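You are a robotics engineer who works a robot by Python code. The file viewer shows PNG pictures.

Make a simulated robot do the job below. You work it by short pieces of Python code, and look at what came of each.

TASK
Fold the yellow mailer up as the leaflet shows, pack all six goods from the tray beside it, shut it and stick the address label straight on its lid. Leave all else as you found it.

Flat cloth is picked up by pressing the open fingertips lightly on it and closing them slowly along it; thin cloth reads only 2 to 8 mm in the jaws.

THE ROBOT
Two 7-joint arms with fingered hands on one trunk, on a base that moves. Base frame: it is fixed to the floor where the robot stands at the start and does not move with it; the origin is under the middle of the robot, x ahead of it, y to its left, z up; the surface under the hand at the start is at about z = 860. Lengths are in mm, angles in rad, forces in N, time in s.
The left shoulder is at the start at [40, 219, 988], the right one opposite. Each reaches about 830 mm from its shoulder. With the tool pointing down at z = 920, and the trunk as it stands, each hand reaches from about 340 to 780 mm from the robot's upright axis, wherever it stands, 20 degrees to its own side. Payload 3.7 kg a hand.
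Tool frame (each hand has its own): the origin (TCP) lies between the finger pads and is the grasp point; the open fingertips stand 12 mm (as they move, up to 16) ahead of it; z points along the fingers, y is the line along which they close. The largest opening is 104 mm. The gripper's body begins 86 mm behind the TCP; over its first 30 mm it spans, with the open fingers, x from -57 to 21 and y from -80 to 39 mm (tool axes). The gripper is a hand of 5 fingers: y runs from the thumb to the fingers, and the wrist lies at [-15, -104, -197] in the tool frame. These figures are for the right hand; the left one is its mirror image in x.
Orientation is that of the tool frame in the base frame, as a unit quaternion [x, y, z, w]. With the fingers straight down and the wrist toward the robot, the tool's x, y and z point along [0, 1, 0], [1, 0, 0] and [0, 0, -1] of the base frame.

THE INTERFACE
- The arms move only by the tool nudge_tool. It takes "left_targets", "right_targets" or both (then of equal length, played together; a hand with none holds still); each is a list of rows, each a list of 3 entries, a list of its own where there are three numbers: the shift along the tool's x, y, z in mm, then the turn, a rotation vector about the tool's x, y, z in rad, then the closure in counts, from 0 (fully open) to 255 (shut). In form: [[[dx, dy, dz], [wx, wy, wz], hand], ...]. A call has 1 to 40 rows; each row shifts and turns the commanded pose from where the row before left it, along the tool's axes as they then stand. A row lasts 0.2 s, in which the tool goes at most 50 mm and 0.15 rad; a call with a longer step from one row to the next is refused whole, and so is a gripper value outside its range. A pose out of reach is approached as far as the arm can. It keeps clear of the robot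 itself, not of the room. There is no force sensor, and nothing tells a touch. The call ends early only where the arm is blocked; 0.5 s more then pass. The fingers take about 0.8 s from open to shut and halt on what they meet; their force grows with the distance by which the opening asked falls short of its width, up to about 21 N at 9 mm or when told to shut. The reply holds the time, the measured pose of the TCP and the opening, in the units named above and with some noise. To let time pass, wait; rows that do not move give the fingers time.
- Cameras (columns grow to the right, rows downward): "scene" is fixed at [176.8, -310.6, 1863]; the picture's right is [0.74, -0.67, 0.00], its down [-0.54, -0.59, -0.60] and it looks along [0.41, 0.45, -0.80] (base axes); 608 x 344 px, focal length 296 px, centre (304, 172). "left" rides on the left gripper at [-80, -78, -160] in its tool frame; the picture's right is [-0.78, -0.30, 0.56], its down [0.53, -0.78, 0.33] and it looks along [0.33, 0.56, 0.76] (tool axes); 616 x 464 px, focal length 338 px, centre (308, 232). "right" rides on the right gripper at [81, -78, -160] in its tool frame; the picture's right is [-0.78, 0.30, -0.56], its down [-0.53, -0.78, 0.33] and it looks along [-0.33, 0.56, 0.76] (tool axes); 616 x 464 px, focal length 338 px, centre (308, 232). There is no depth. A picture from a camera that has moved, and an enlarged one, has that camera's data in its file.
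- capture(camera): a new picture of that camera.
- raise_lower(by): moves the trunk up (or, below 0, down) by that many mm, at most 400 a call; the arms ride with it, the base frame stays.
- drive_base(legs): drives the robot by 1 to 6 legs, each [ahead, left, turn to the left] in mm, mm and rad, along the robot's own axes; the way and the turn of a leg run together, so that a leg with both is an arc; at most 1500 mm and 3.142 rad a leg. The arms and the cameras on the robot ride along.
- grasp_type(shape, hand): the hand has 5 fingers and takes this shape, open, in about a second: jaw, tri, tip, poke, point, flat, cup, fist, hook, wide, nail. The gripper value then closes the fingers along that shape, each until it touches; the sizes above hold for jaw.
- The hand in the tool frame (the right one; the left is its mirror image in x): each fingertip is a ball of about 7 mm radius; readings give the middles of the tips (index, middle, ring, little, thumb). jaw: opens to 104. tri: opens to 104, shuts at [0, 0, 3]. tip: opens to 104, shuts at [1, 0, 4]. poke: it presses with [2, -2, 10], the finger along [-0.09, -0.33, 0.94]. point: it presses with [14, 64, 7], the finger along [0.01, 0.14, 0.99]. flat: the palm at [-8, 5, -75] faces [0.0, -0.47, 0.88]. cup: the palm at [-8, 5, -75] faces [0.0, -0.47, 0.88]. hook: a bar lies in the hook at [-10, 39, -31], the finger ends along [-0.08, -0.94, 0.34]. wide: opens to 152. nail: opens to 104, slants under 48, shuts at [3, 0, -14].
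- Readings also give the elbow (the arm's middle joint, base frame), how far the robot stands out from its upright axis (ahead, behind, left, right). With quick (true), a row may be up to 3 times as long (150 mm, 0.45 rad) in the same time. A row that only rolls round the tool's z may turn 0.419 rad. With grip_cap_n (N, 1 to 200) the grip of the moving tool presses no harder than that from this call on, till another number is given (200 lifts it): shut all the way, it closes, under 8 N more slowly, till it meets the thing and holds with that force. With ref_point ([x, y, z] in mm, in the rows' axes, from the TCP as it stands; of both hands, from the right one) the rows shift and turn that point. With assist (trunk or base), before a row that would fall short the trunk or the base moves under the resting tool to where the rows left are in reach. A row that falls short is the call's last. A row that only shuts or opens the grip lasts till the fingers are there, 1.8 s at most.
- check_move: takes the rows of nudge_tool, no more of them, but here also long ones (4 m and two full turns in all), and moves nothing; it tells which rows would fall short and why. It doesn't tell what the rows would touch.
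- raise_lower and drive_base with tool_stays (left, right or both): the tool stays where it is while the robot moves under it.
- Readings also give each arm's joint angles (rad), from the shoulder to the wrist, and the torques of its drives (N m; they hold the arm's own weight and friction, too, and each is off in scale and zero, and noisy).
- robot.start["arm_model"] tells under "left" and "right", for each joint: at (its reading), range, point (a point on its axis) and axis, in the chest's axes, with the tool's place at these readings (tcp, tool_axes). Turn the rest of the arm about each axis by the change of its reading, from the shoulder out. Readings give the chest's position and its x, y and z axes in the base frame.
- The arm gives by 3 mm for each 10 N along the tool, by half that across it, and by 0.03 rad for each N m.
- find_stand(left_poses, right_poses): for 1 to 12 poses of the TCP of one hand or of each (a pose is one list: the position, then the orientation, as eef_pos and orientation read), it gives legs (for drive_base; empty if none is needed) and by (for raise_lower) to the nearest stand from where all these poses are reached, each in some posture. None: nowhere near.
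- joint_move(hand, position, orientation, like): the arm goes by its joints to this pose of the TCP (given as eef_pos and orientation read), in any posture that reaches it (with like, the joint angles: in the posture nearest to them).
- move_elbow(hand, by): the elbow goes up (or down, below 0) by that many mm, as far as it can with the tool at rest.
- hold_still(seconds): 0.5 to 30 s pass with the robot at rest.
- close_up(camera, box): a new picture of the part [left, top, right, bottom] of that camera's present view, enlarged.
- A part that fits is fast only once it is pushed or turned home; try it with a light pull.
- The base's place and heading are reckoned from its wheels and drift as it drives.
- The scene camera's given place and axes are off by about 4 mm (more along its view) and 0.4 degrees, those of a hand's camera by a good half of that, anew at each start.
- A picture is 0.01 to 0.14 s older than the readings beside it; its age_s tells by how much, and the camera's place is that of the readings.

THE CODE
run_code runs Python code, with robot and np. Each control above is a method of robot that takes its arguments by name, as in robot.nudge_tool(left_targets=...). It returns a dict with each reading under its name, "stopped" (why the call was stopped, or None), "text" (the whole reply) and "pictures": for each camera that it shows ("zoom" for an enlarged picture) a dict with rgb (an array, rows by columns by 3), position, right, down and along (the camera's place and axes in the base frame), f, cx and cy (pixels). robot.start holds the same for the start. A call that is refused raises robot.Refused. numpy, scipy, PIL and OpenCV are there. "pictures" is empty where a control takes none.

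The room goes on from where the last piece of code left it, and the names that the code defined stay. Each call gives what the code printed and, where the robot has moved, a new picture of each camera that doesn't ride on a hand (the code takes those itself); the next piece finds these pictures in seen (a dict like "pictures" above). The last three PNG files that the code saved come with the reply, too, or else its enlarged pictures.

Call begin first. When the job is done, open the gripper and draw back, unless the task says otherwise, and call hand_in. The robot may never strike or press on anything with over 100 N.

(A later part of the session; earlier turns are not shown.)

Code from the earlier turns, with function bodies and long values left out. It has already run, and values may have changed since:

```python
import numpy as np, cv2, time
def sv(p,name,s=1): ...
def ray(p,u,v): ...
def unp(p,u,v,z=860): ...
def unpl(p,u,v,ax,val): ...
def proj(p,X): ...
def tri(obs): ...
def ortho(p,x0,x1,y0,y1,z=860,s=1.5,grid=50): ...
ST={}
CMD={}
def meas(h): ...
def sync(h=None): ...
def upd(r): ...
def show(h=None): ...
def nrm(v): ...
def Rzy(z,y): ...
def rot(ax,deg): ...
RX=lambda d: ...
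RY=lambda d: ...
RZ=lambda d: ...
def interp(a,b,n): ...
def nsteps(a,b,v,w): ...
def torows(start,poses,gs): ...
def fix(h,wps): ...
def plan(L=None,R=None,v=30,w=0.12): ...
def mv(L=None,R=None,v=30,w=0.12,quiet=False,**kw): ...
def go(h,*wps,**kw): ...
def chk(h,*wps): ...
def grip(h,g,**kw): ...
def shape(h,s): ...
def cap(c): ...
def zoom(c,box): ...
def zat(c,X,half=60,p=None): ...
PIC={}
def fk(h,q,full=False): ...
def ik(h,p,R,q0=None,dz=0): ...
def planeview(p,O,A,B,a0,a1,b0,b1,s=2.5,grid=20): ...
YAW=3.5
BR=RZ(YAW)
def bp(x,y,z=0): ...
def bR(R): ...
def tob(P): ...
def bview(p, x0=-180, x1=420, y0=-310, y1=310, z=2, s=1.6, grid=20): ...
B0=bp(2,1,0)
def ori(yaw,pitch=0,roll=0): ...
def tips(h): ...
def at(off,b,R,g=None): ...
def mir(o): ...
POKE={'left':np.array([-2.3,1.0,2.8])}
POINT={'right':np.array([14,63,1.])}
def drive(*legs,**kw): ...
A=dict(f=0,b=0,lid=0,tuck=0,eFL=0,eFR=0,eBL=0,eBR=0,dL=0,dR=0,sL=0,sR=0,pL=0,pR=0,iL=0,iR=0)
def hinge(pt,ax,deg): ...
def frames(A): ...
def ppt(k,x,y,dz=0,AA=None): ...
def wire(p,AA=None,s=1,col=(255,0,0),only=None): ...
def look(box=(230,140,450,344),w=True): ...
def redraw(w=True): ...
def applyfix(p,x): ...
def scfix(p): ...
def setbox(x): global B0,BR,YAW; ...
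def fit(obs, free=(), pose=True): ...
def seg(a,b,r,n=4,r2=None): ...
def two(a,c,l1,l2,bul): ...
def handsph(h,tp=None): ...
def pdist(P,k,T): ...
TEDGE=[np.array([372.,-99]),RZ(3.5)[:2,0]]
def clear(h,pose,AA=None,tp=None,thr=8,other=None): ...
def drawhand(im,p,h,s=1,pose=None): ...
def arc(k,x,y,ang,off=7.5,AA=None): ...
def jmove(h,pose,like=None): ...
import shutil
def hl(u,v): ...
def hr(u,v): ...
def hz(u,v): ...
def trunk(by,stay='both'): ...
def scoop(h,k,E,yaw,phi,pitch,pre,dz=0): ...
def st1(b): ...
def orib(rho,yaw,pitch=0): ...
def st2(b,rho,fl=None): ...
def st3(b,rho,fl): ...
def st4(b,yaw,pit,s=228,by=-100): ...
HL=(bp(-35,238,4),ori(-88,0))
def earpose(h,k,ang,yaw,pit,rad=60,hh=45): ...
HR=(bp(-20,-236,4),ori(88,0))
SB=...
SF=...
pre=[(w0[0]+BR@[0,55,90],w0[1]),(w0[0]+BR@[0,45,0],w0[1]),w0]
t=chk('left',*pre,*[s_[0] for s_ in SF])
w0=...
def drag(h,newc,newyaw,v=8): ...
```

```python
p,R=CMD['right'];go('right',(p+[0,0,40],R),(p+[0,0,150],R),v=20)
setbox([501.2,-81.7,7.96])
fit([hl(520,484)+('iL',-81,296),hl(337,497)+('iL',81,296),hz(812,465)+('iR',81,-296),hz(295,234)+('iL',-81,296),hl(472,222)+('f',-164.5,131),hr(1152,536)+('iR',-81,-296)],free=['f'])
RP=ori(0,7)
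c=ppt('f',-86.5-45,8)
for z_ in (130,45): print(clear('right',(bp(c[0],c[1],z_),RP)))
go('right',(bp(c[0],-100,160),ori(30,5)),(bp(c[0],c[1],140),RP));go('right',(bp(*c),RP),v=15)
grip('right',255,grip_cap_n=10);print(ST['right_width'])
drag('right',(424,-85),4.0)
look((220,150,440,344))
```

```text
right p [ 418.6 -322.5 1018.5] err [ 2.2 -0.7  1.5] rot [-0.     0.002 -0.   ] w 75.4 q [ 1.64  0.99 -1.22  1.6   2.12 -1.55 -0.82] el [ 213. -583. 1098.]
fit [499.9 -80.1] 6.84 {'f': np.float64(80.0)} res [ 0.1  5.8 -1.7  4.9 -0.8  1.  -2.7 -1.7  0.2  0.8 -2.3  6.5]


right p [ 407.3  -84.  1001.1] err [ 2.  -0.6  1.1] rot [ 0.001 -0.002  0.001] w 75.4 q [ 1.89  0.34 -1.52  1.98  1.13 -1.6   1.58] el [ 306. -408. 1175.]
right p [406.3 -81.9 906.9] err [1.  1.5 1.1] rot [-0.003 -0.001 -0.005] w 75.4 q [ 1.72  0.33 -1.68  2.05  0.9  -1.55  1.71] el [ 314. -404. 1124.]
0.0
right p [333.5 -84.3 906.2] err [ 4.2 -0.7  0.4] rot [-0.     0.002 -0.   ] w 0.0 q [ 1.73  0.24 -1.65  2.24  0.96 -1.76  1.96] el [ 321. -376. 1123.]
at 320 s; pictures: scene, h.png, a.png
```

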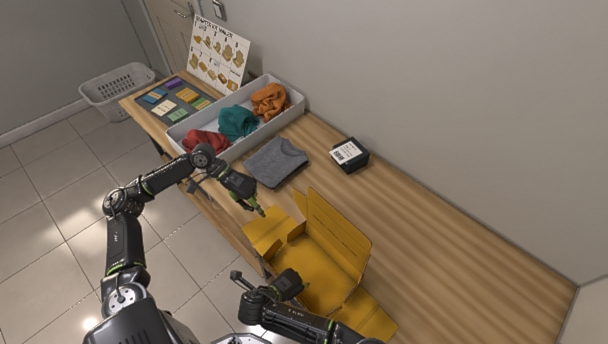

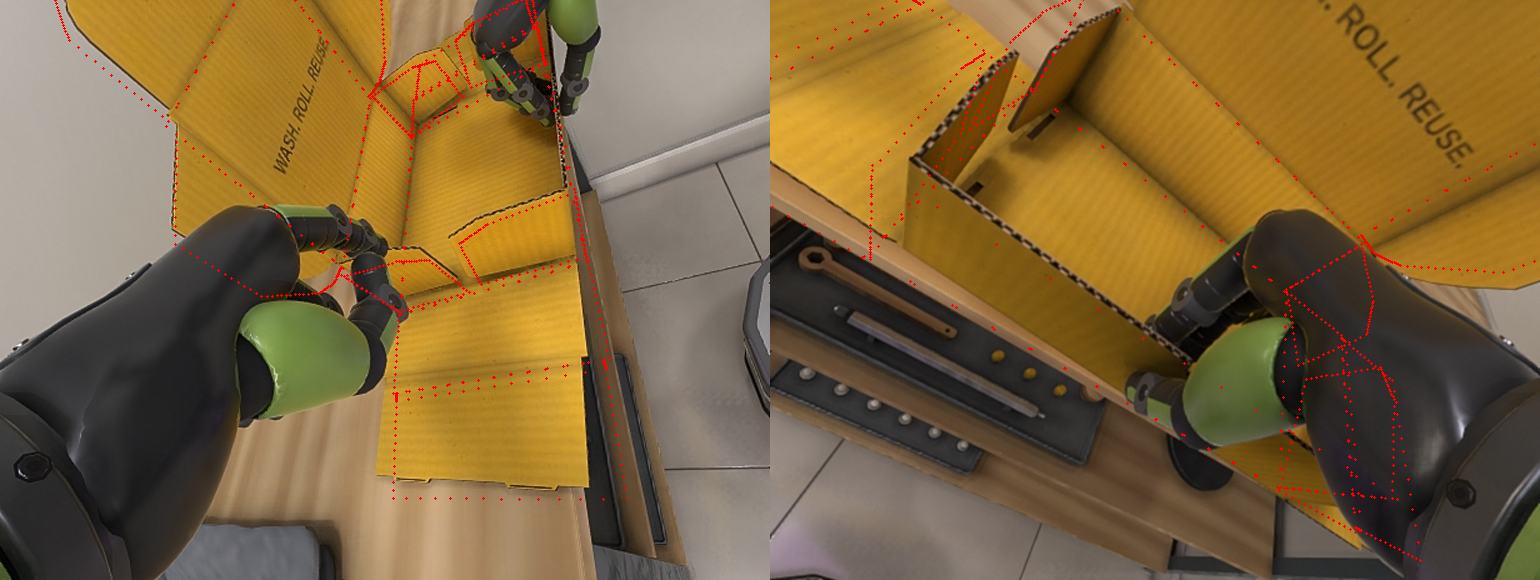

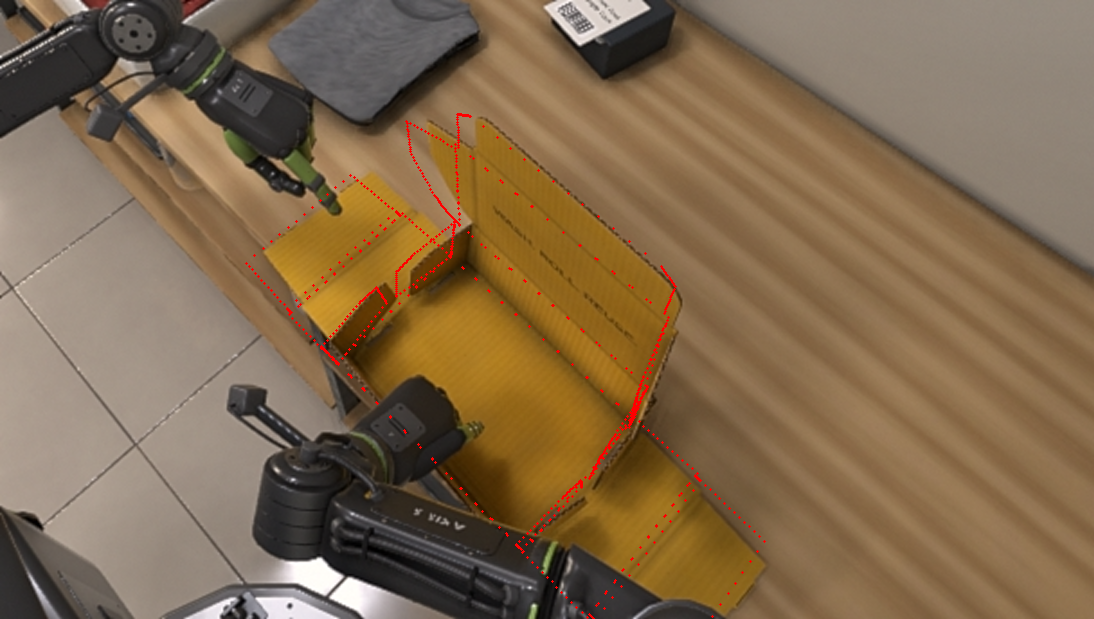

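```python
fit([hl(588,488)+('iL',-81,296),hl(376,475)+('iL',81,296),hz(766,565)+('iR',81,-296),hz(264,249)+('iL',-81,296),hl(568,189)+('f',-164.5,131),hr(910,159)+('f',-164.5,131),hr(1070,103)+('base',86,131),hz(429,121)+('dL',303,192),hl(172,111)+('lid',335,123.5)],free=['f','b','lid'])
print('table edge',unp(PIC['l'],592/1.25,560/1.25),unp(PIC['l'],570/1.25,150/1.25))
drag('right',(B0[0]-6,B0[1]+10),YAW+8)
grip('right',70)
p,R=CMD['right'];go('right',(p+[0,0,90],R),v=15)
look((220,150,440,344))
```

```text
fit [426.1 -96.8] 0.15 {'f': np.float64(78.6), 'b': np.float64(85.7), 'lid': np.float64(7.2)} res [-2.3 -1.6 -1.5 -0.7  1.6  2.9  0.4  3.2 -6.5  0.1 -2.   3.2 -7.7  0.2 -0.9  2.4 -0.3  1.4]
table edge [344.65  236.504 860.   ] [331.508 -82.671 860.   ]
right p [324.8 -86.1 907. ] err [2.4 1.1 1.2] rot [-0.004 -0.003 -0.002] w 0.0 q [ 1.74  0.3  -1.67  2.31  0.92 -1.66  1.87] el [ 318. -395. 1128.]
right p [324.9 -88.8 996.7] err [ 2.5 -1.6  0.9] rot [-0.003 -0.002 -0.002] w 76.1 q [ 1.88  0.32 -1.45  2.25  1.18 -1.71  1.74] el [ 305. -404. 1181.]
at 324 s; pictures: scene, h.png, a.png
```

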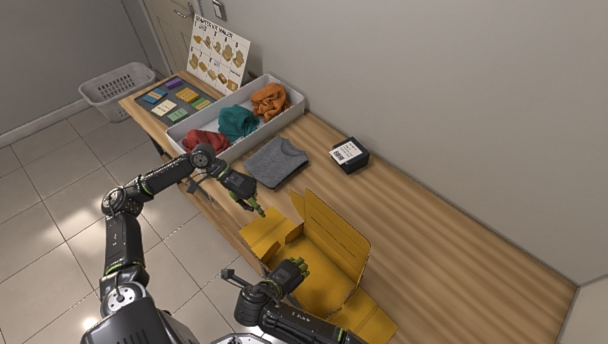

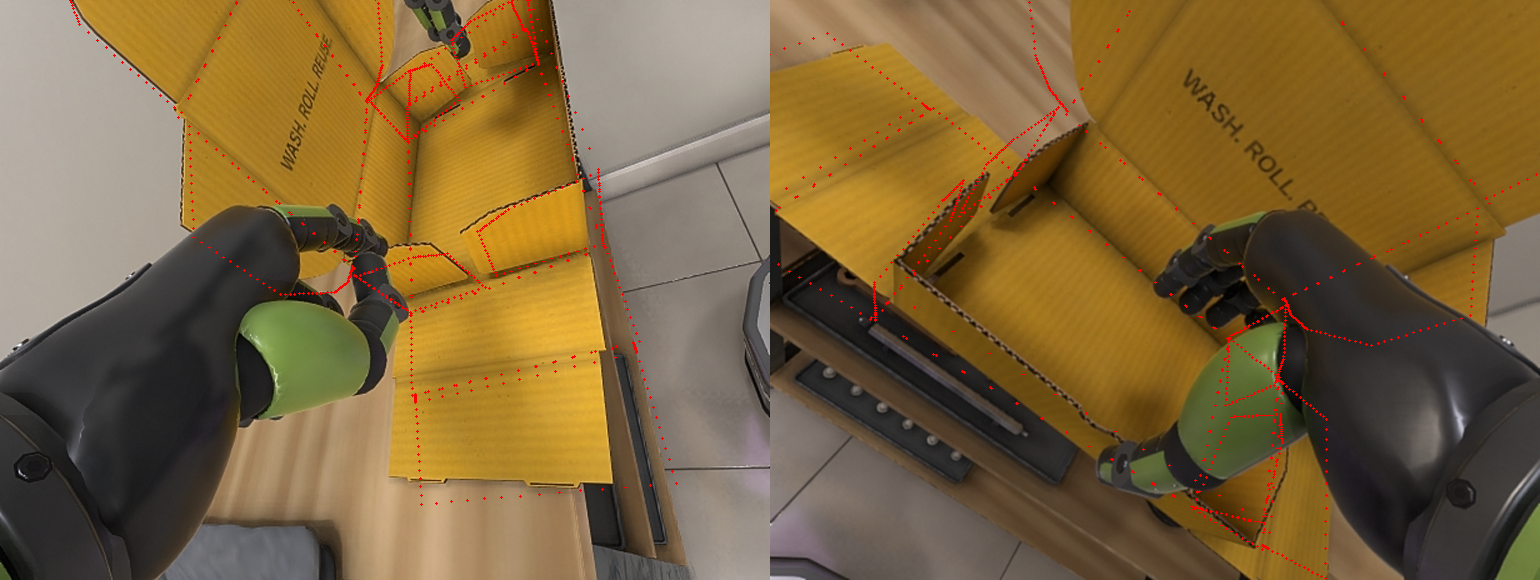

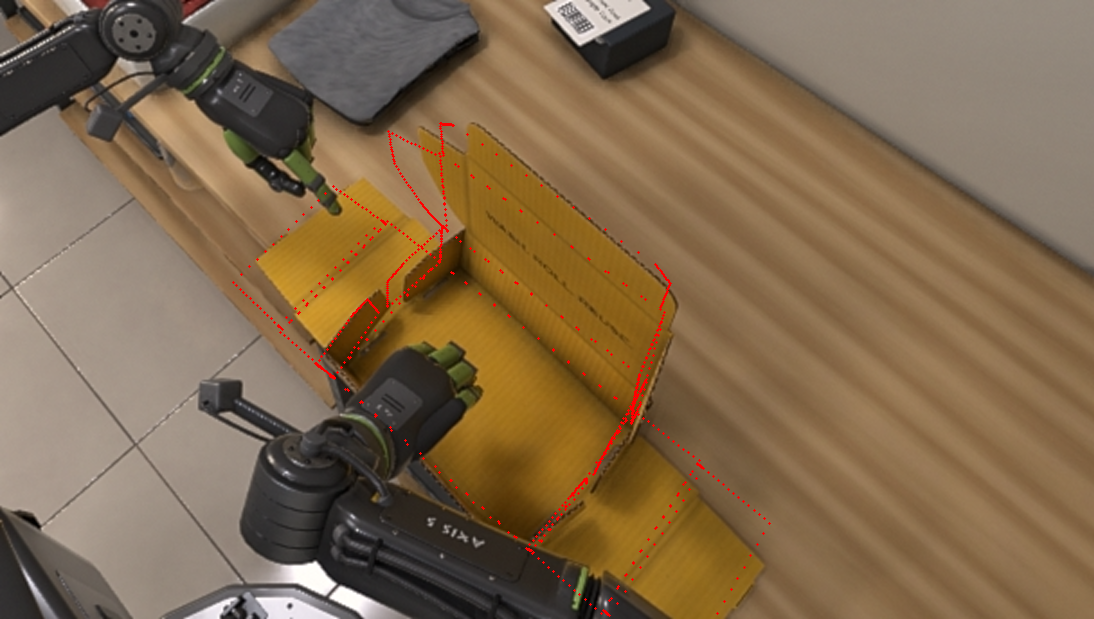

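```python
fit([hl(612,483)+('iL',-81,296),hl(389,475)+('iL',81,296),hz(764,567)+('iR',81,-296),hz(256,259)+('iL',-81,296),hl(584,180)+('f',-164.5,131),hr(897,262)+('f',-164.5,131),hr(1256,545)+('f',-164.5,-131),hr(1047,183)+('base',86,131),hz(420,127)+('dL',303,192),hl(179,102)+('lid',335,123.5)],free=['f','b','lid'])
go('right',(bp(-60,-200,190),ori(45,10)))
shape('left','poke');POKE['left']=np.array(ST['left_fingertips'][0])
Rp=ori(-50,12)
for c in [(-70,105,120),(-70,105,60),(-92,105,60)]: print(clear('left',at(POKE['left'],c,Rp)))
go('left',at(POKE['left'],(-72,105,130),Rp),at(POKE['left'],(-72,105,60),Rp))
go('left',at(POKE['left'],(-109,105,60),Rp),v=6)
go('left',at(POKE['left'],(-102,105,62),Rp),at(POKE['left'],(-102,105,120),Rp),(bp(-20,260,150),ori(-70,10)))
look((220,150,440,344))
```

```text
fit [420.  -97.4] 1.72 {'f': np.float64(78.3), 'b': np.float64(88.1), 'lid': np.float64(4.4)} res [-1.1 -0.5 -1.   1.8  2.5  0.   0.   2.8 -6.5 -0.1 -2.6  1.2  2.5  3.9 -3.4 -0.2 -2.3  2.7  0.5  3.2]
right p [ 367.1 -299.3 1050.7] err [ 1.1 -0.2  0.7] rot [-0.003 -0.001  0.001] w 76.1 q [ 1.72  1.27 -1.16  2.17  1.76 -1.18  0.23] el [ 136. -633. 1104.]

f:thumb2 eFL:thumb5
f:f0-2
left p [341.9   9.6 922. ] err [-2.9  0.6 -1.3] rot [ 0.001  0.001 -0.004] w 0.3 q [ 1.38  1.11 -1.3   2.34  1.28 -0.89  0.39] el [ 125.  384. 1057.]
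left p [306.5   6.4 921.4] err [-1.3 -1.5 -1.9] rot [ 0.002 -0.001 -0.004] w 0.3 q [ 1.37  1.17 -1.28  2.47  1.24 -0.91  0.48] el [ 107.  393. 1057.]
left p [ 391.4  161.9 1008.8] err [-0.8 -0.  -1.2] rot [-0.003  0.001  0.003] w 0.3 q [ 1.46  1.2  -1.1   1.71  2.12 -1.32 -0.71] el [  97.  394. 1080.]
at 336 s; pictures: scene, h.png, a.png
```

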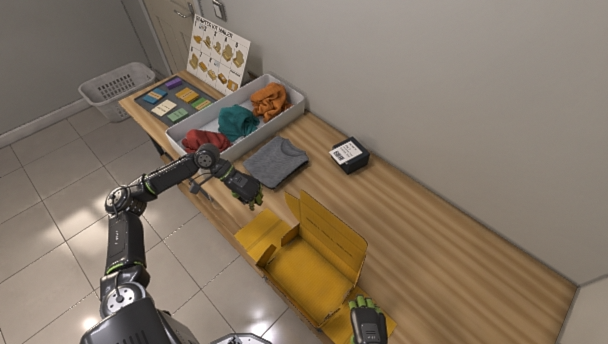

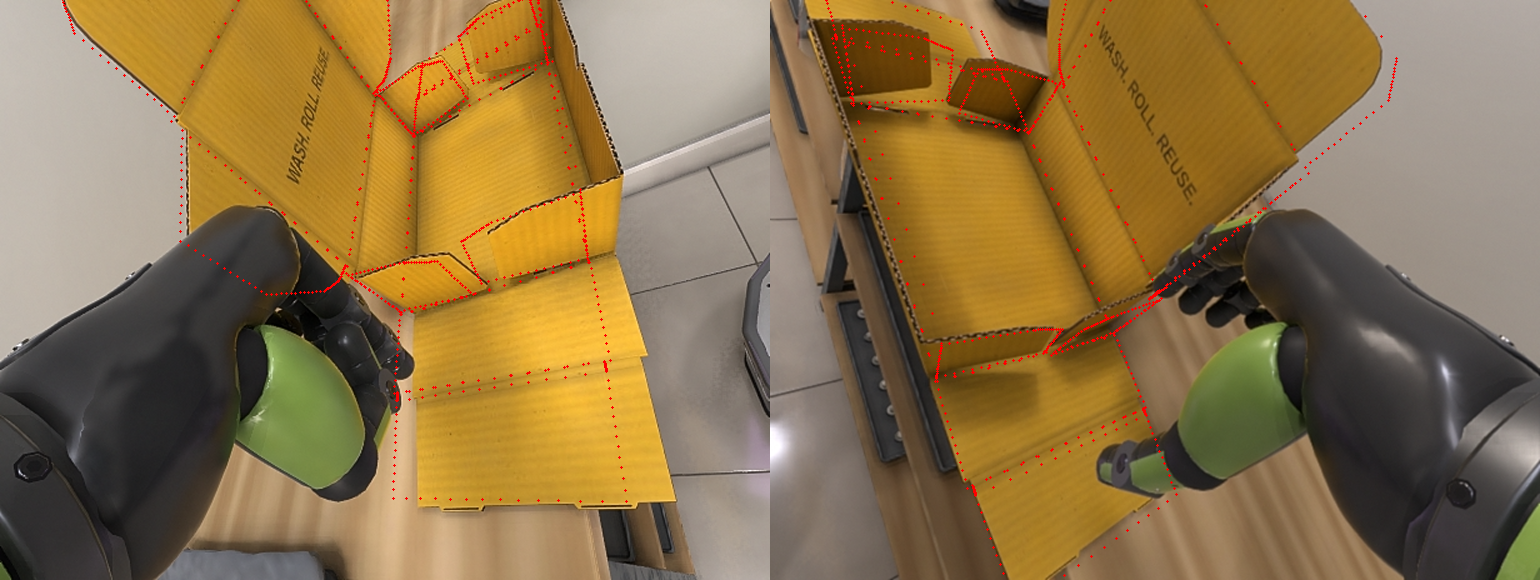

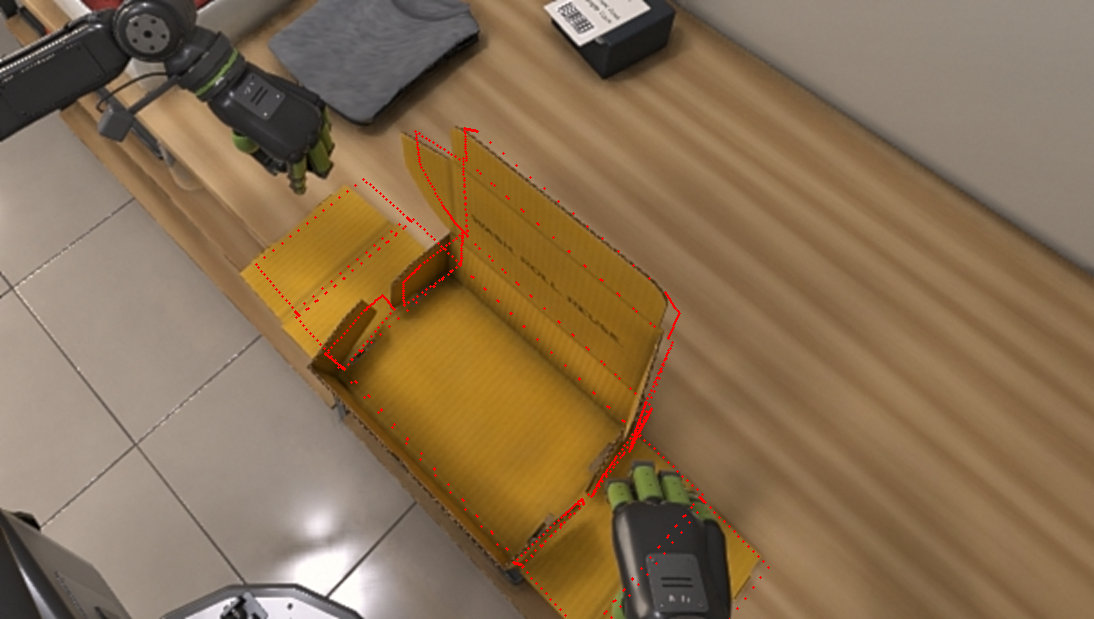

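```python
fit([hl(675,501)+('iL',-81,296),hl(419,505)+('iL',81,296),hl(647,354)+('sL',-87.5,212.5),hz(761,559)+('iR',81,-296),hz(240,272)+('iL',-81,296),hl(622,173)+('f',-164.5,131),hr(810,20)+('f',-164.5,131),hr(921,341)+('f',-164.5,-131),hr(1025,130)+('base',86,131),hz(402,131)+('dL',303,192),hl(179,121)+('lid',335,123.5),hr(1297,158)+('lid',335,-123.5),hl(353,275)+('b',165.5,131),hl(488,232)+('eFL',-147,212),hl(474,267)+('eBL',147,212),hr(930,37)+('eFL',-147,212),hr(1054,328)+('eFR',-147,-212)],free=['f','b','lid','eFL','eBL','eFR'])
print('table edge',tob(unp(PIC['l'],604/1.25,560/1.25)),tob(unp(PIC['l'],598/1.25,512/1.25)))
redraw()
```

```text
fit [409.7 -93.3] 4.1 {'f': np.float64(74.2), 'b': np.float64(92.9), 'lid': np.float64(-3.6), 'eFL': np.float64(85.4), 'eBL': np.float64(82.9), 'eFR': np.float64(83.1)} res [-0.7  2.4 -1.3  4.  -2.9  1.8  1.  -0.2 -0.2  2.4 -3.4  3.2 -2.8 -2.1  1.7  5.9 -9.  -2.9 -2.4  3.4 -0.5 -1.   3.4  3.7  9.9 -0.9 -1.3 -0.6 -6.7 -0.5 -1.8
 -0.1 -1.   0.3]
table edge [-40.268 322.428   0.   ] [-42.107 299.013   0.   ]
at 336 s; pictures: h.png, a.png
```

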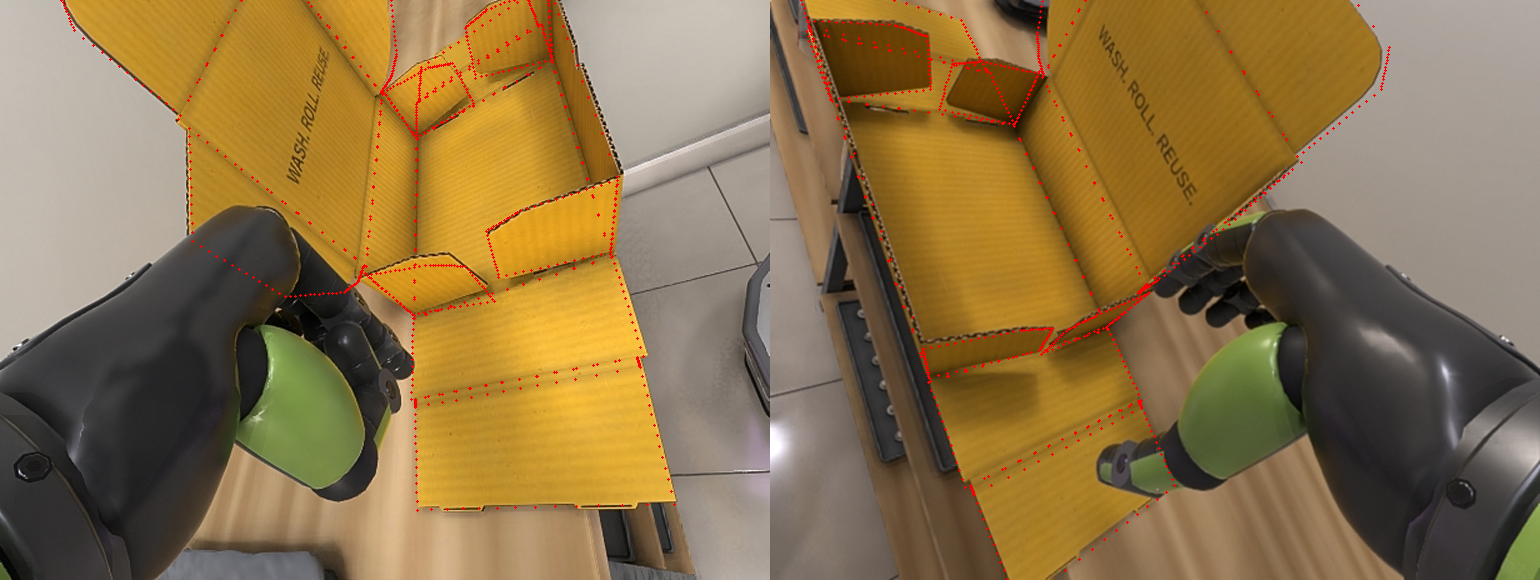

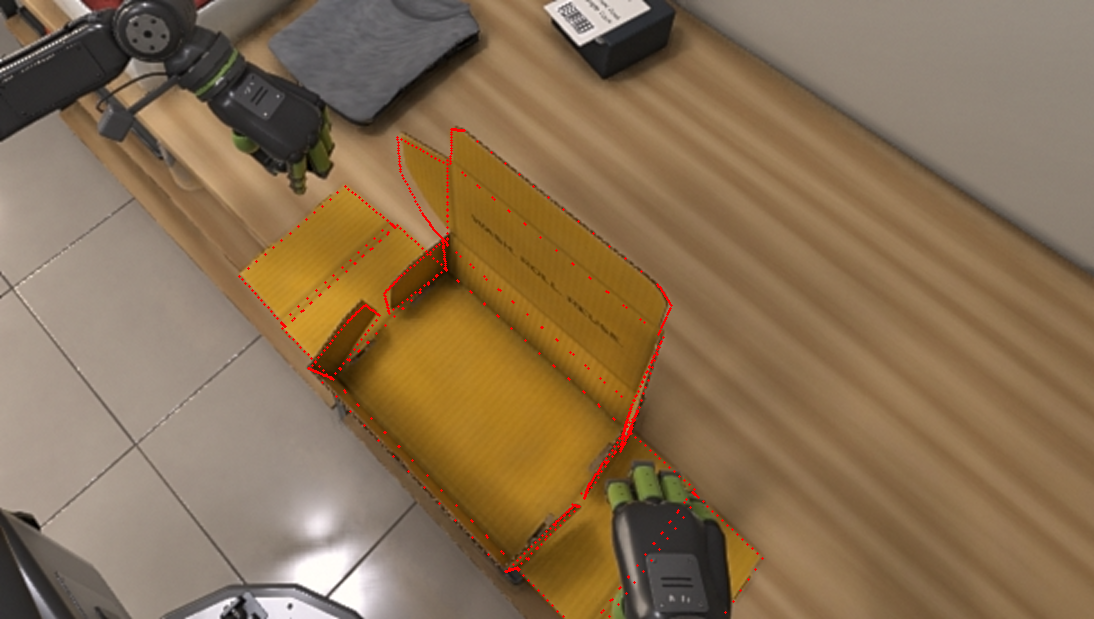

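```python
TEDGE[0]=np.array([368.,-99])
drive([-70,0,0])
shape('right','poke');POKE['right']=np.array(ST['right_fingertips'][0]);print(POKE['right'])
shape('left','point');POINT['left']=np.array(ST['left_fingertips'][0])
RH=ori(40,12);HP=(5,-35)
print(clear('right',at(POKE['right'],HP+(9,),RH)))
go('right',at(POKE['right'],(-20,-60,150),RH),at(POKE['right'],HP+(120,),RH),at(POKE['right'],HP+(18,),RH));go('right',at(POKE['right'],HP+(1,),RH),v=5)
Rq=ori(-25,40)
Wn=[at(POINT['left'],c,Rq) for c in [(-150,120,130),(-135,100,60),(-93,100,60),(-135,105,60)]]
def sidept(S,ang,r=62,x=-70):
    s=1 if S=='L' else -1;a=dict(A);a['s'+S]=ang;return ppt('s'+S,x,s*(133.5+r),-8.5,a),a
Ws=[at(POINT['left'],c,Rq) for c in [(-135,200,30),(-125,205,-28),(-72,196,-26)]]
SS=[(at(POINT['left'],sidept('L',g)[0],Rq),sidept('L',g)[1]) for g in (0,15,30,45,60,75,87)]
for w_ in Wn+Ws: print(clear('left',w_))
for w_,a in SS: print(a['sL'],clear('left',w_,a))
print(chk('left',*Wn,*Ws,*[s_[0] for s_ in SS])[:300])
```

```text
base [-114.3, -125.5, 0.059]
[1.4 3.1 3.6]
base:f00 table:f03
right p [ 415.5 -131.7  881.5] err [ 0.  -0.2  0.6] rot [ 0.003 -0.     0.006] w 0.0 q [ 1.4   0.69 -1.44  1.87  1.   -0.87  0.61] el [ 206. -513. 1040.]
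right p [ 416.5 -130.1  872.7] err [1.  1.4 8.8] rot [ 0.01  -0.01   0.005] w 0.0 q [ 1.39  0.69 -1.47  1.86  0.96 -0.83  0.63] el [ 206. -510. 1038.]


f:f0-2



sL:f0-5 pL:f0-0 iL:f05
0 sL:f0-6 pL:f05
15 sL:f0-5 pL:f01 iL:f05
30 sL:f0-6 pL:f0-4 iL:f0-1
45 sL:f0-7 pL:f0-6 iL:f0-5
60 sL:f0-3 pL:f0-3 iL:f0-2
75 sL:f01 pL:f01 iL:f04
87 eFL:f05 sL:f02 pL:f05 iL:f07
left hand would fall short: row 1, 2, 3, 4, 5, 6 (row 1: joint 4 at its end (1 is at the shoulder); short by 64.0 mm and 0.367 rad; another posture of the arm reaches the last pose; with assist the robot looks for a place from which the rows are in reach)
left fingertips at the last pose, as now ben
at 345 s; pictures: scene
```

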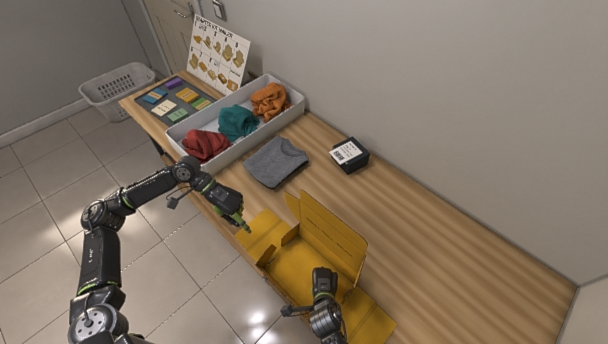

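```python
trunk(120);show()
t=chk('left',*Wn,*Ws,*[s_[0] for s_ in SS]);print(t[:300])
for yaw,pit in [(-35,35),(-45,35),(-30,30)]:
    Rq=ori(yaw,pit);print(yaw,pit,chk('left',*[at(POINT['left'],c,Rq) for c in [(-140,120,120),(-130,100,60),(-93,100,60),(-130,105,60),(-125,200,30),(-115,205,-28),(-72,196,-26)]])[:120])
```

```text
chest [-111.2, -125.4, 1202.4]
left p [ 321.7  159.3 1009.2] err [-0.3  1.8 -0.5] rot [ 0.    -0.    -0.002] w 96.1 q [ 1.23  1.25 -1.2   1.76  2.09 -1.07 -0.91] el [  10.  396. 1170.]
right p [ 416.7 -129.8  872.7] err [1.2 1.7 8.8] rot [ 0.013 -0.009  0.006] w 0.0 q [ 1.15  0.64 -1.53  1.73  0.7  -0.65  0.68] el [ 196. -502. 1096.]
left hand would fall short: row 1 (row 1: joint 4 at its end (1 is at the shoulder); short by 37.0 mm and 0.209 rad; another posture of the arm reaches the last pose; with assist the robot looks for a place from which the rows are in reach)
left fingertips at the last pose, as now bent (base frame):
-35 35 every row is in reach
left fingertips at the last pose, as now bent (base frame): [[323.0, 100.0, 831.0], [257.0, 166.0,
-45 35 every row is in reach
left fingertips at the last pose, as now bent (base frame): [[323.0, 100.0, 831.0], [270.0, 176.0,
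-30 30 left hand would fall short: row 1, 2 (row 1: joint 4 at its end (1 is at the shoulder); short by 27.0 mm and 0.14 rad; a
at 348 s; pictures: scene
```

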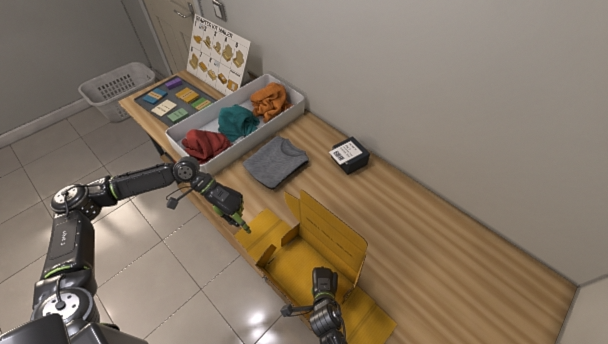

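```python
Rn=ori(-42,35);Rq=ori(-25,40)
go('left',*[at(POINT['left'],c,Rn) for c in [(-130,150,130),(-130,105,62)]]);go('left',at(POINT['left'],(-93,100,62),Rn),v=8)
go('left',at(POINT['left'],(-130,110,62),Rn),v=15);A['f']=84
go('left',*Ws[:2],v=25);go('left',Ws[2],v=10)
go('left',*[s_[0] for s_ in SS[:4]],v=8);A['sL']=48
look((210,150,430,344))
```

```text
left p [237.4  46.5 883.1] err [-2.4  1.1 -0.9] rot [ 0.003 -0.005 -0.   ] w 96.1 q [ 0.66  1.32 -1.53  2.28  2.11  0.41 -1.16] el [ -41.  401. 1126.]
left p [276.2  46.2 885.1] err [-0.9  3.2  1.1] rot [ 0.001 -0.004 -0.006] w 0.0 q [ 0.75  1.25 -1.52  2.19  2.23  0.35 -1.21] el [ -22.  393. 1116.]
left p [237.2  51.6 884. ] err [-2.3  1.3  0. ] rot [ 0.001 -0.001  0.001] w 95.7 q [ 0.65  1.34 -1.52  2.28  2.08  0.4  -1.13] el [ -45.  399. 1129.]
left p [229.1 132.3 789.4] err [-0.6 -0.4 -0.2] rot [ 0.002 -0.002 -0.002] w 95.7 q [ 0.38  1.24 -1.56  1.96  1.64  0.83 -0.71] el [ -61.  390. 1088.]
left p [282.5 129.7 791.4] err [-0.7  2.1 -0.2] rot [ 0.001 -0.    -0.003] w 95.7 q [ 0.46  1.18 -1.5   1.88  1.71  0.71 -0.71] el [ -36.  383. 1077.]
left p [284.3 115.8 857.4] err [-1.8  0.7  0.5] rot [ 0.003 -0.001 -0.001] w 95.7 q [ 0.51  1.28 -1.44  2.11  1.96  0.66 -0.94] el [ -49.  395. 1110.]
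at 361 s; pictures: scene, h.png, a.png
```

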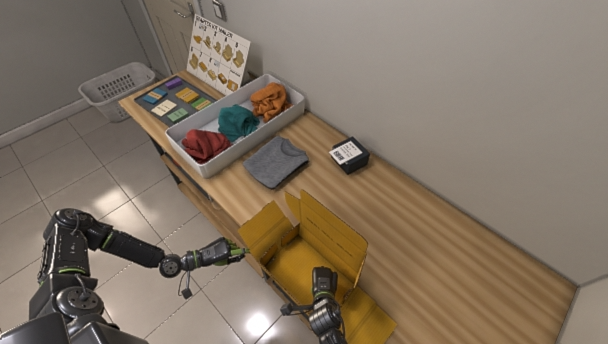

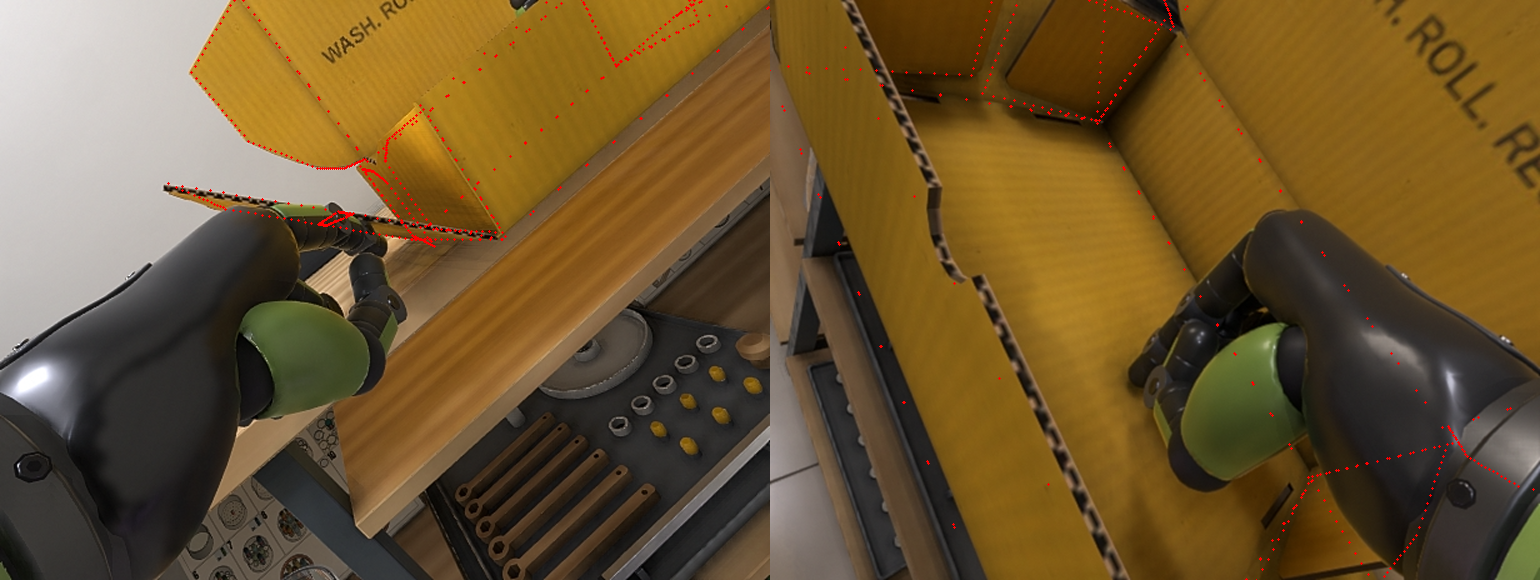

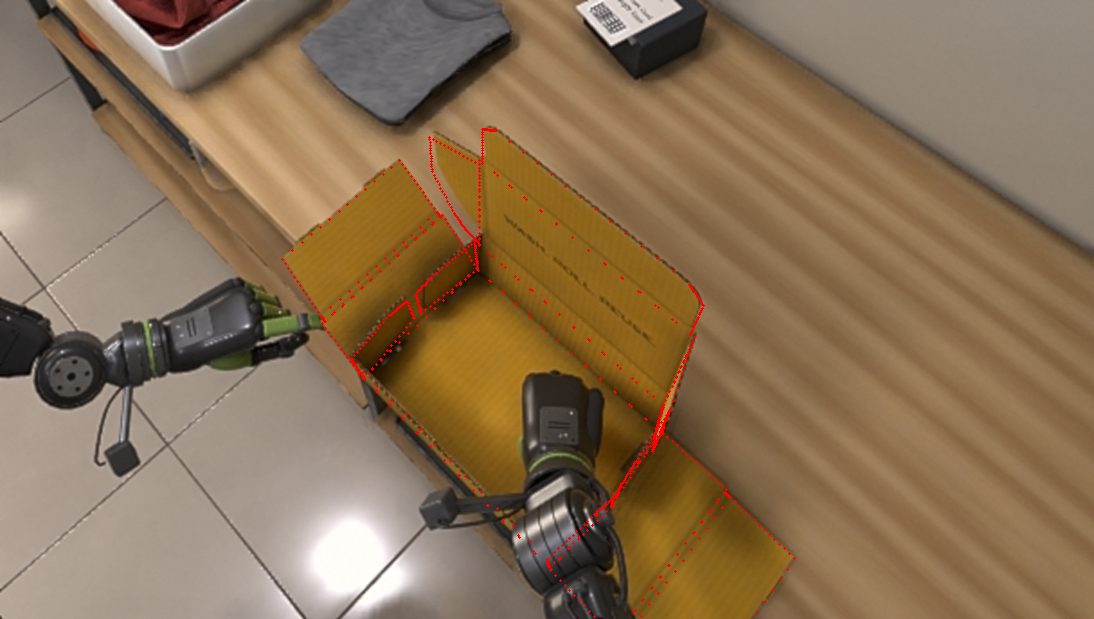

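```python
Rq2=ori(-35,36)
go('left',SS[4][0],at(POINT['left'],sidept('L',75,x=-66)[0],Rq2),at(POINT['left'],sidept('L',89,x=-64)[0],Rq2),v=8);A.update(sL=89,eFL=90,eBL=90)
look((210,150,430,344));shutil.copy('h.png','c.png');shutil.copy('a.png','b.png')
go('left',*[at(POINT['left'],sidept('L',g,x=-66)[0],Rq2) for g in (75,60,45,33)],v=12)
p,R=CMD['left'];go('left',(p+BR@[-50,40,0],R),v=15)
A['sL']=50;z=scfix(zoom('scene',(210,150,430,344)));sv(wire(z,s=1.8),'a.png')
```

```text
left p [297.1  84.9 884.4] err [-1.4  1.5 -0. ] rot [-0.001  0.001  0.002] w 0.1 q [ 0.67  1.29 -1.43  2.15  2.19  0.39 -1.12] el [ -37.  395. 1120.]
left p [292.1 132.7 848.7] err [-1.   2.5 -0.5] rot [ 0.001  0.003 -0.004] w 96.3 q [ 0.53  1.33 -1.36  2.    1.62  0.37 -0.57] el [ -52.  400. 1123.]
left p [239.4 167.5 849.8] err [-1.   1.   0.6] rot [ 0.002 -0.    -0.   ] w 96.3 q [ 0.45  1.49 -1.42  2.04  1.35  0.51 -0.33] el [ -81.  408. 1162.]
at 366 s; pictures: scene, c.png, b.png, a.png
```

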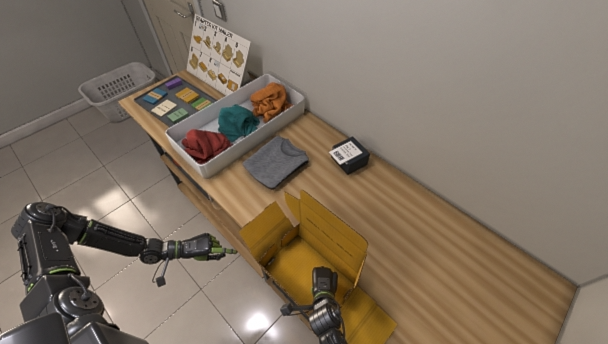

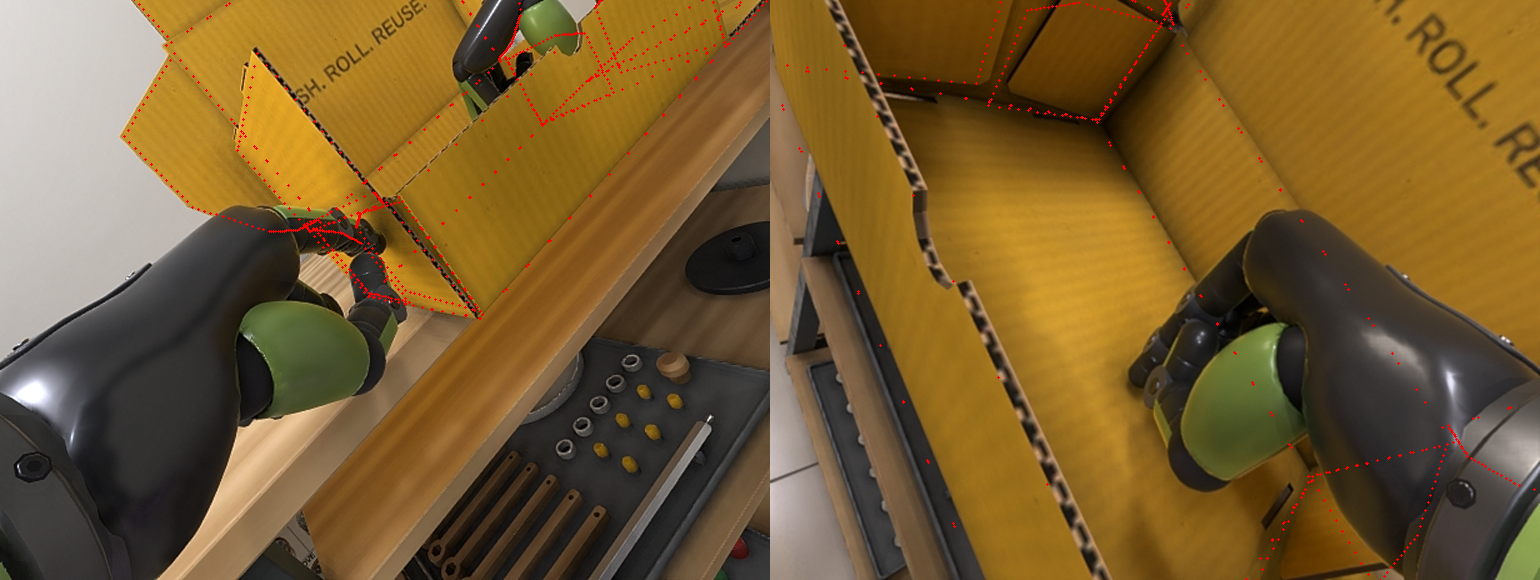

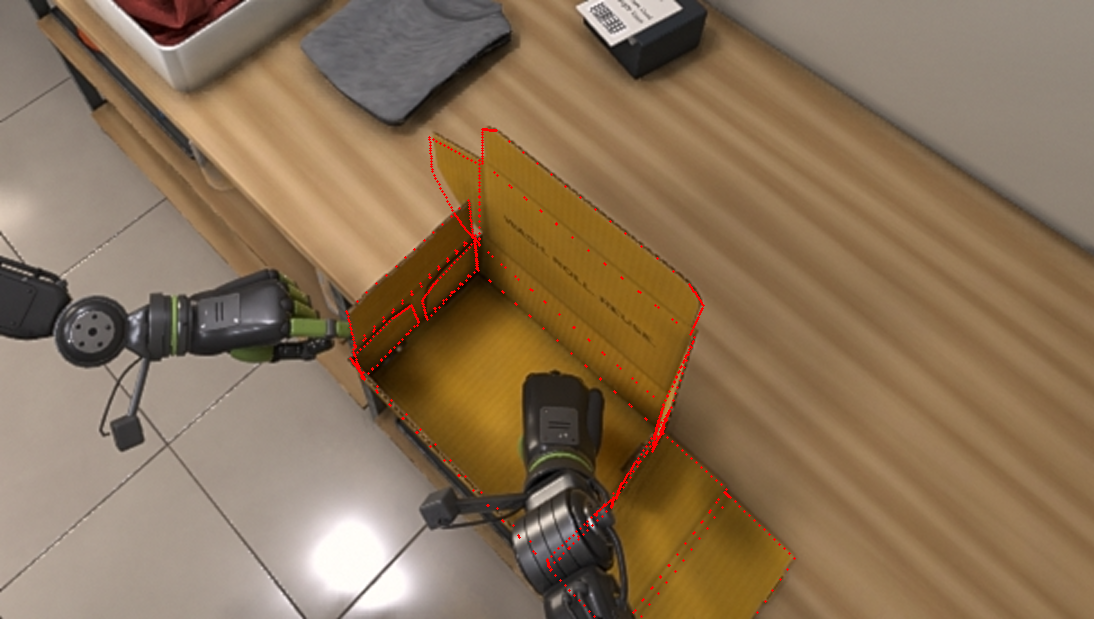

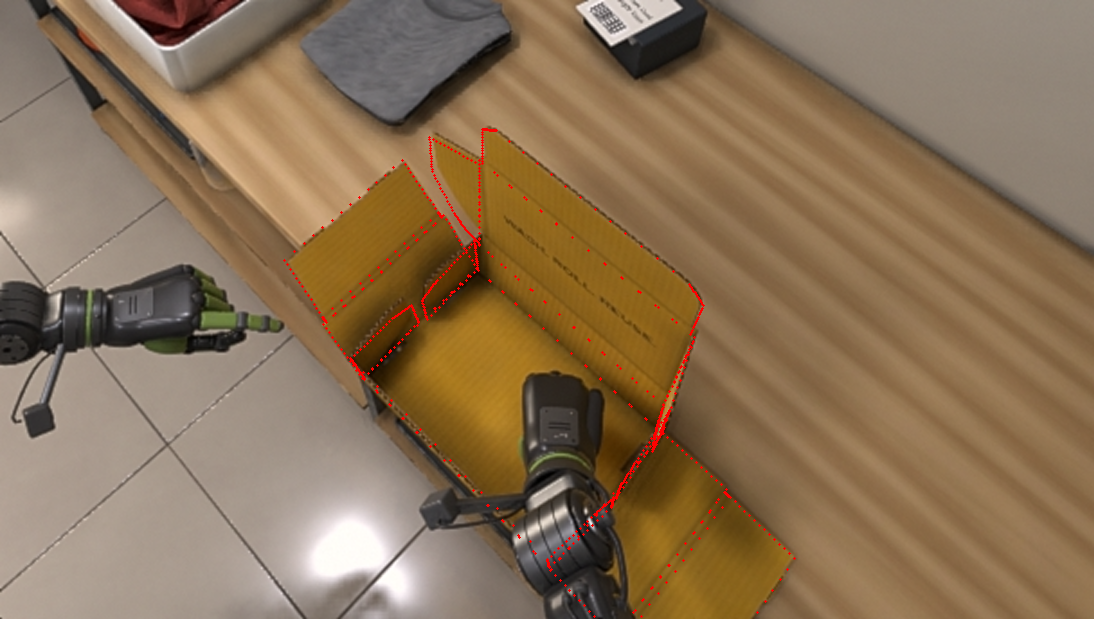

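```python
A['sL']=50
def jawtips(h,g):
    t=g/255;o=np.array([[6,59,3],[-11,59,4],[-28,60,0],[-43,57,-19],[0,-60,2.]]);c=np.array([[6,7,4],[-11,7,4],[-27,8,0],[-42,10,-12],[0,-8,3.]]);x=o+(c-o)*t
    if h=='left': x[:,0]*=-1
    return x
def roll(S,al,psi,pitch=None,g=None,r=50,hth=None,x0=-20,sq=0):
    h='left' if S=='L' else 'right';s=1 if S=='L' else -1
    a=dict(A);a['s'+S]=al;a['p'+S]=min(psi/2,90);a['i'+S]=psi-a['p'+S]
    F=ppt('i'+S,x0,s*(219.5+r),-8.5,a)
    if hth is not None:
        T=np.array([x0,s*(133.5+8.5-sq),hth]);d=F-T;D=np.linalg.norm(d);pitch=np.degrees(np.arctan2(d[2],-s*d[1]));g=np.clip((119-D)/104*255,0,255)
    tp=jawtips(h,g);R=ori(-90*s,pitch)
    return (bp(*F)-R@np.array([0,tp[0,1],4]),R,g),a,tp,pitch
RA=[roll('L',*x) for x in [(43,0,52,130),(50,0,52,130),(65,12,50,120),(80,24,48,100),(90,34,46,85),(90,60,42,75)]]
RB=[roll('L',90,psi,r=r_,hth=h_) for psi,r_,h_ in [(80,50,58),(100,50,56),(120,48,53),(140,46,48),(160,44,43),(175,42,40)]]
for w_,a,tp,pi in RA+RB: print(a['sL'],a['pL']+a['iL'],tob(w_[0]).round(),round(pi),round(w_[2]),clear('left',w_,a,tp))
w0=RA[0][0]
pre=[(bp(-120,300,100),ori(-50,35)),(w0[0]+BR@[-20,70,25],w0[1]),w0]
print(chk('left',*pre,*[x[0] for x in RA+RB])[:300])
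```

```text
43 0.0 [-20. 262.  65.] 52 130 iL:f2-7
50 0.0 [-20. 251.  77.] 52 130 iL:f0-8
65 12.0 [-20. 214. 103.] 50 120 iL:f1-2
80 24.0 [-20. 172. 111.] 48 100 iL:f11
90 34.0 [-20. 142. 106.] 46 85 iL:f10
90 60.0 [-20. 126.  93.] 42 75 iL:f10
90 80.0 [-20. 114.  84.] 36 107 eFL:thumb4 sL:thumb1 iL:f10
90 100.0 [-20. 111.  74.] 24 119 eFL:thumb4 sL:thumb1 iL:f10
90 120.0 [-20. 112.  64.] 13 140 eFL:thumb3 sL:thumb1 iL:f11
90 140.0 [-20. 116.  55.] 6 166 eFL:thumb3 sL:thumb1 iL:f10
90 160.0 [-20. 122.  47.] 0 198 eFL:thumb3 sL:thumb1 iL:f10
90 175.0 [-20. 128.  44.] -1 224 eFL:thumb3 sL:thumb0 iL:f11
every row is in reach
left fingertips at the last pose, as now bent (base frame): [[370.0, -29.0, 902.0], [389.0, 41.0, 961.0], [404.0, 44.0, 966.0], [416.0, 44.0, 970.0], [365.0, 1.0, 930.0]]
at 366 s; pictures: scene
```

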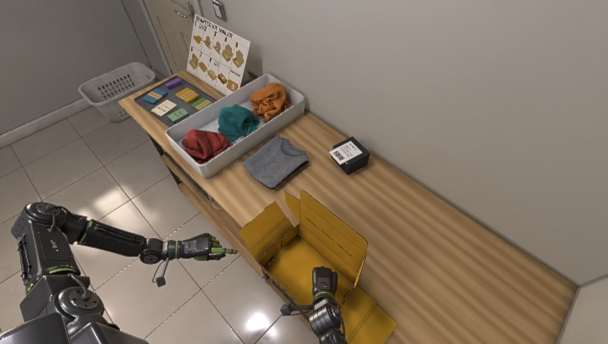

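```python
go('left',pre[0]);shape('left','jaw');grip('left',130)
go('left',pre[1]);go('left',pre[2],v=12)
go('left',*[x[0] for x in RA[1:]],v=8);A.update(RA[-1][1]);print(ST['left_fingertips'])
look((210,150,430,344))
```

```text
left p [266.  197.7 958. ] err [-2.6  0.3 -2. ] rot [ 0.002 -0.001 -0.004] w 96.3 q [ 0.56  1.66 -1.13  1.98  0.21  0.49  0.99] el [-102.  413. 1215.]
left p [344.6 236.3 950. ] err [-1.5  1.4  0.1] rot [-0.005  0.    -0.003] w 50.8 q [ 1.    0.83 -1.13  0.53 -0.32  1.89  1.22] el [  98.  328. 1089.]
left p [370.5 165.2 922.6] err [-0.5 -1.3 -2.3] rot [-0.002  0.    -0.003] w 50.8 q [ 0.95  0.75 -1.13  0.66 -0.33  1.7   1.22] el [ 107.  309. 1068.]
left p [380.8  32.  952.4] err [ 0.   0.9 -0.3] rot [-0.006  0.001 -0.001] w 73.9 q [ 1.    0.81 -1.2   1.26 -0.48  1.13  1.48] el [ 104.  322. 1083.]
[[-6.3, 44.2, 4.0], [11.3, 46.0, 4.2], [27.1, 44.4, 0.4], [42.2, 42.1, -11.8], [-0.2, -43.9, 3.2]]
at 379 s; pictures: scene, h.png, a.png
```

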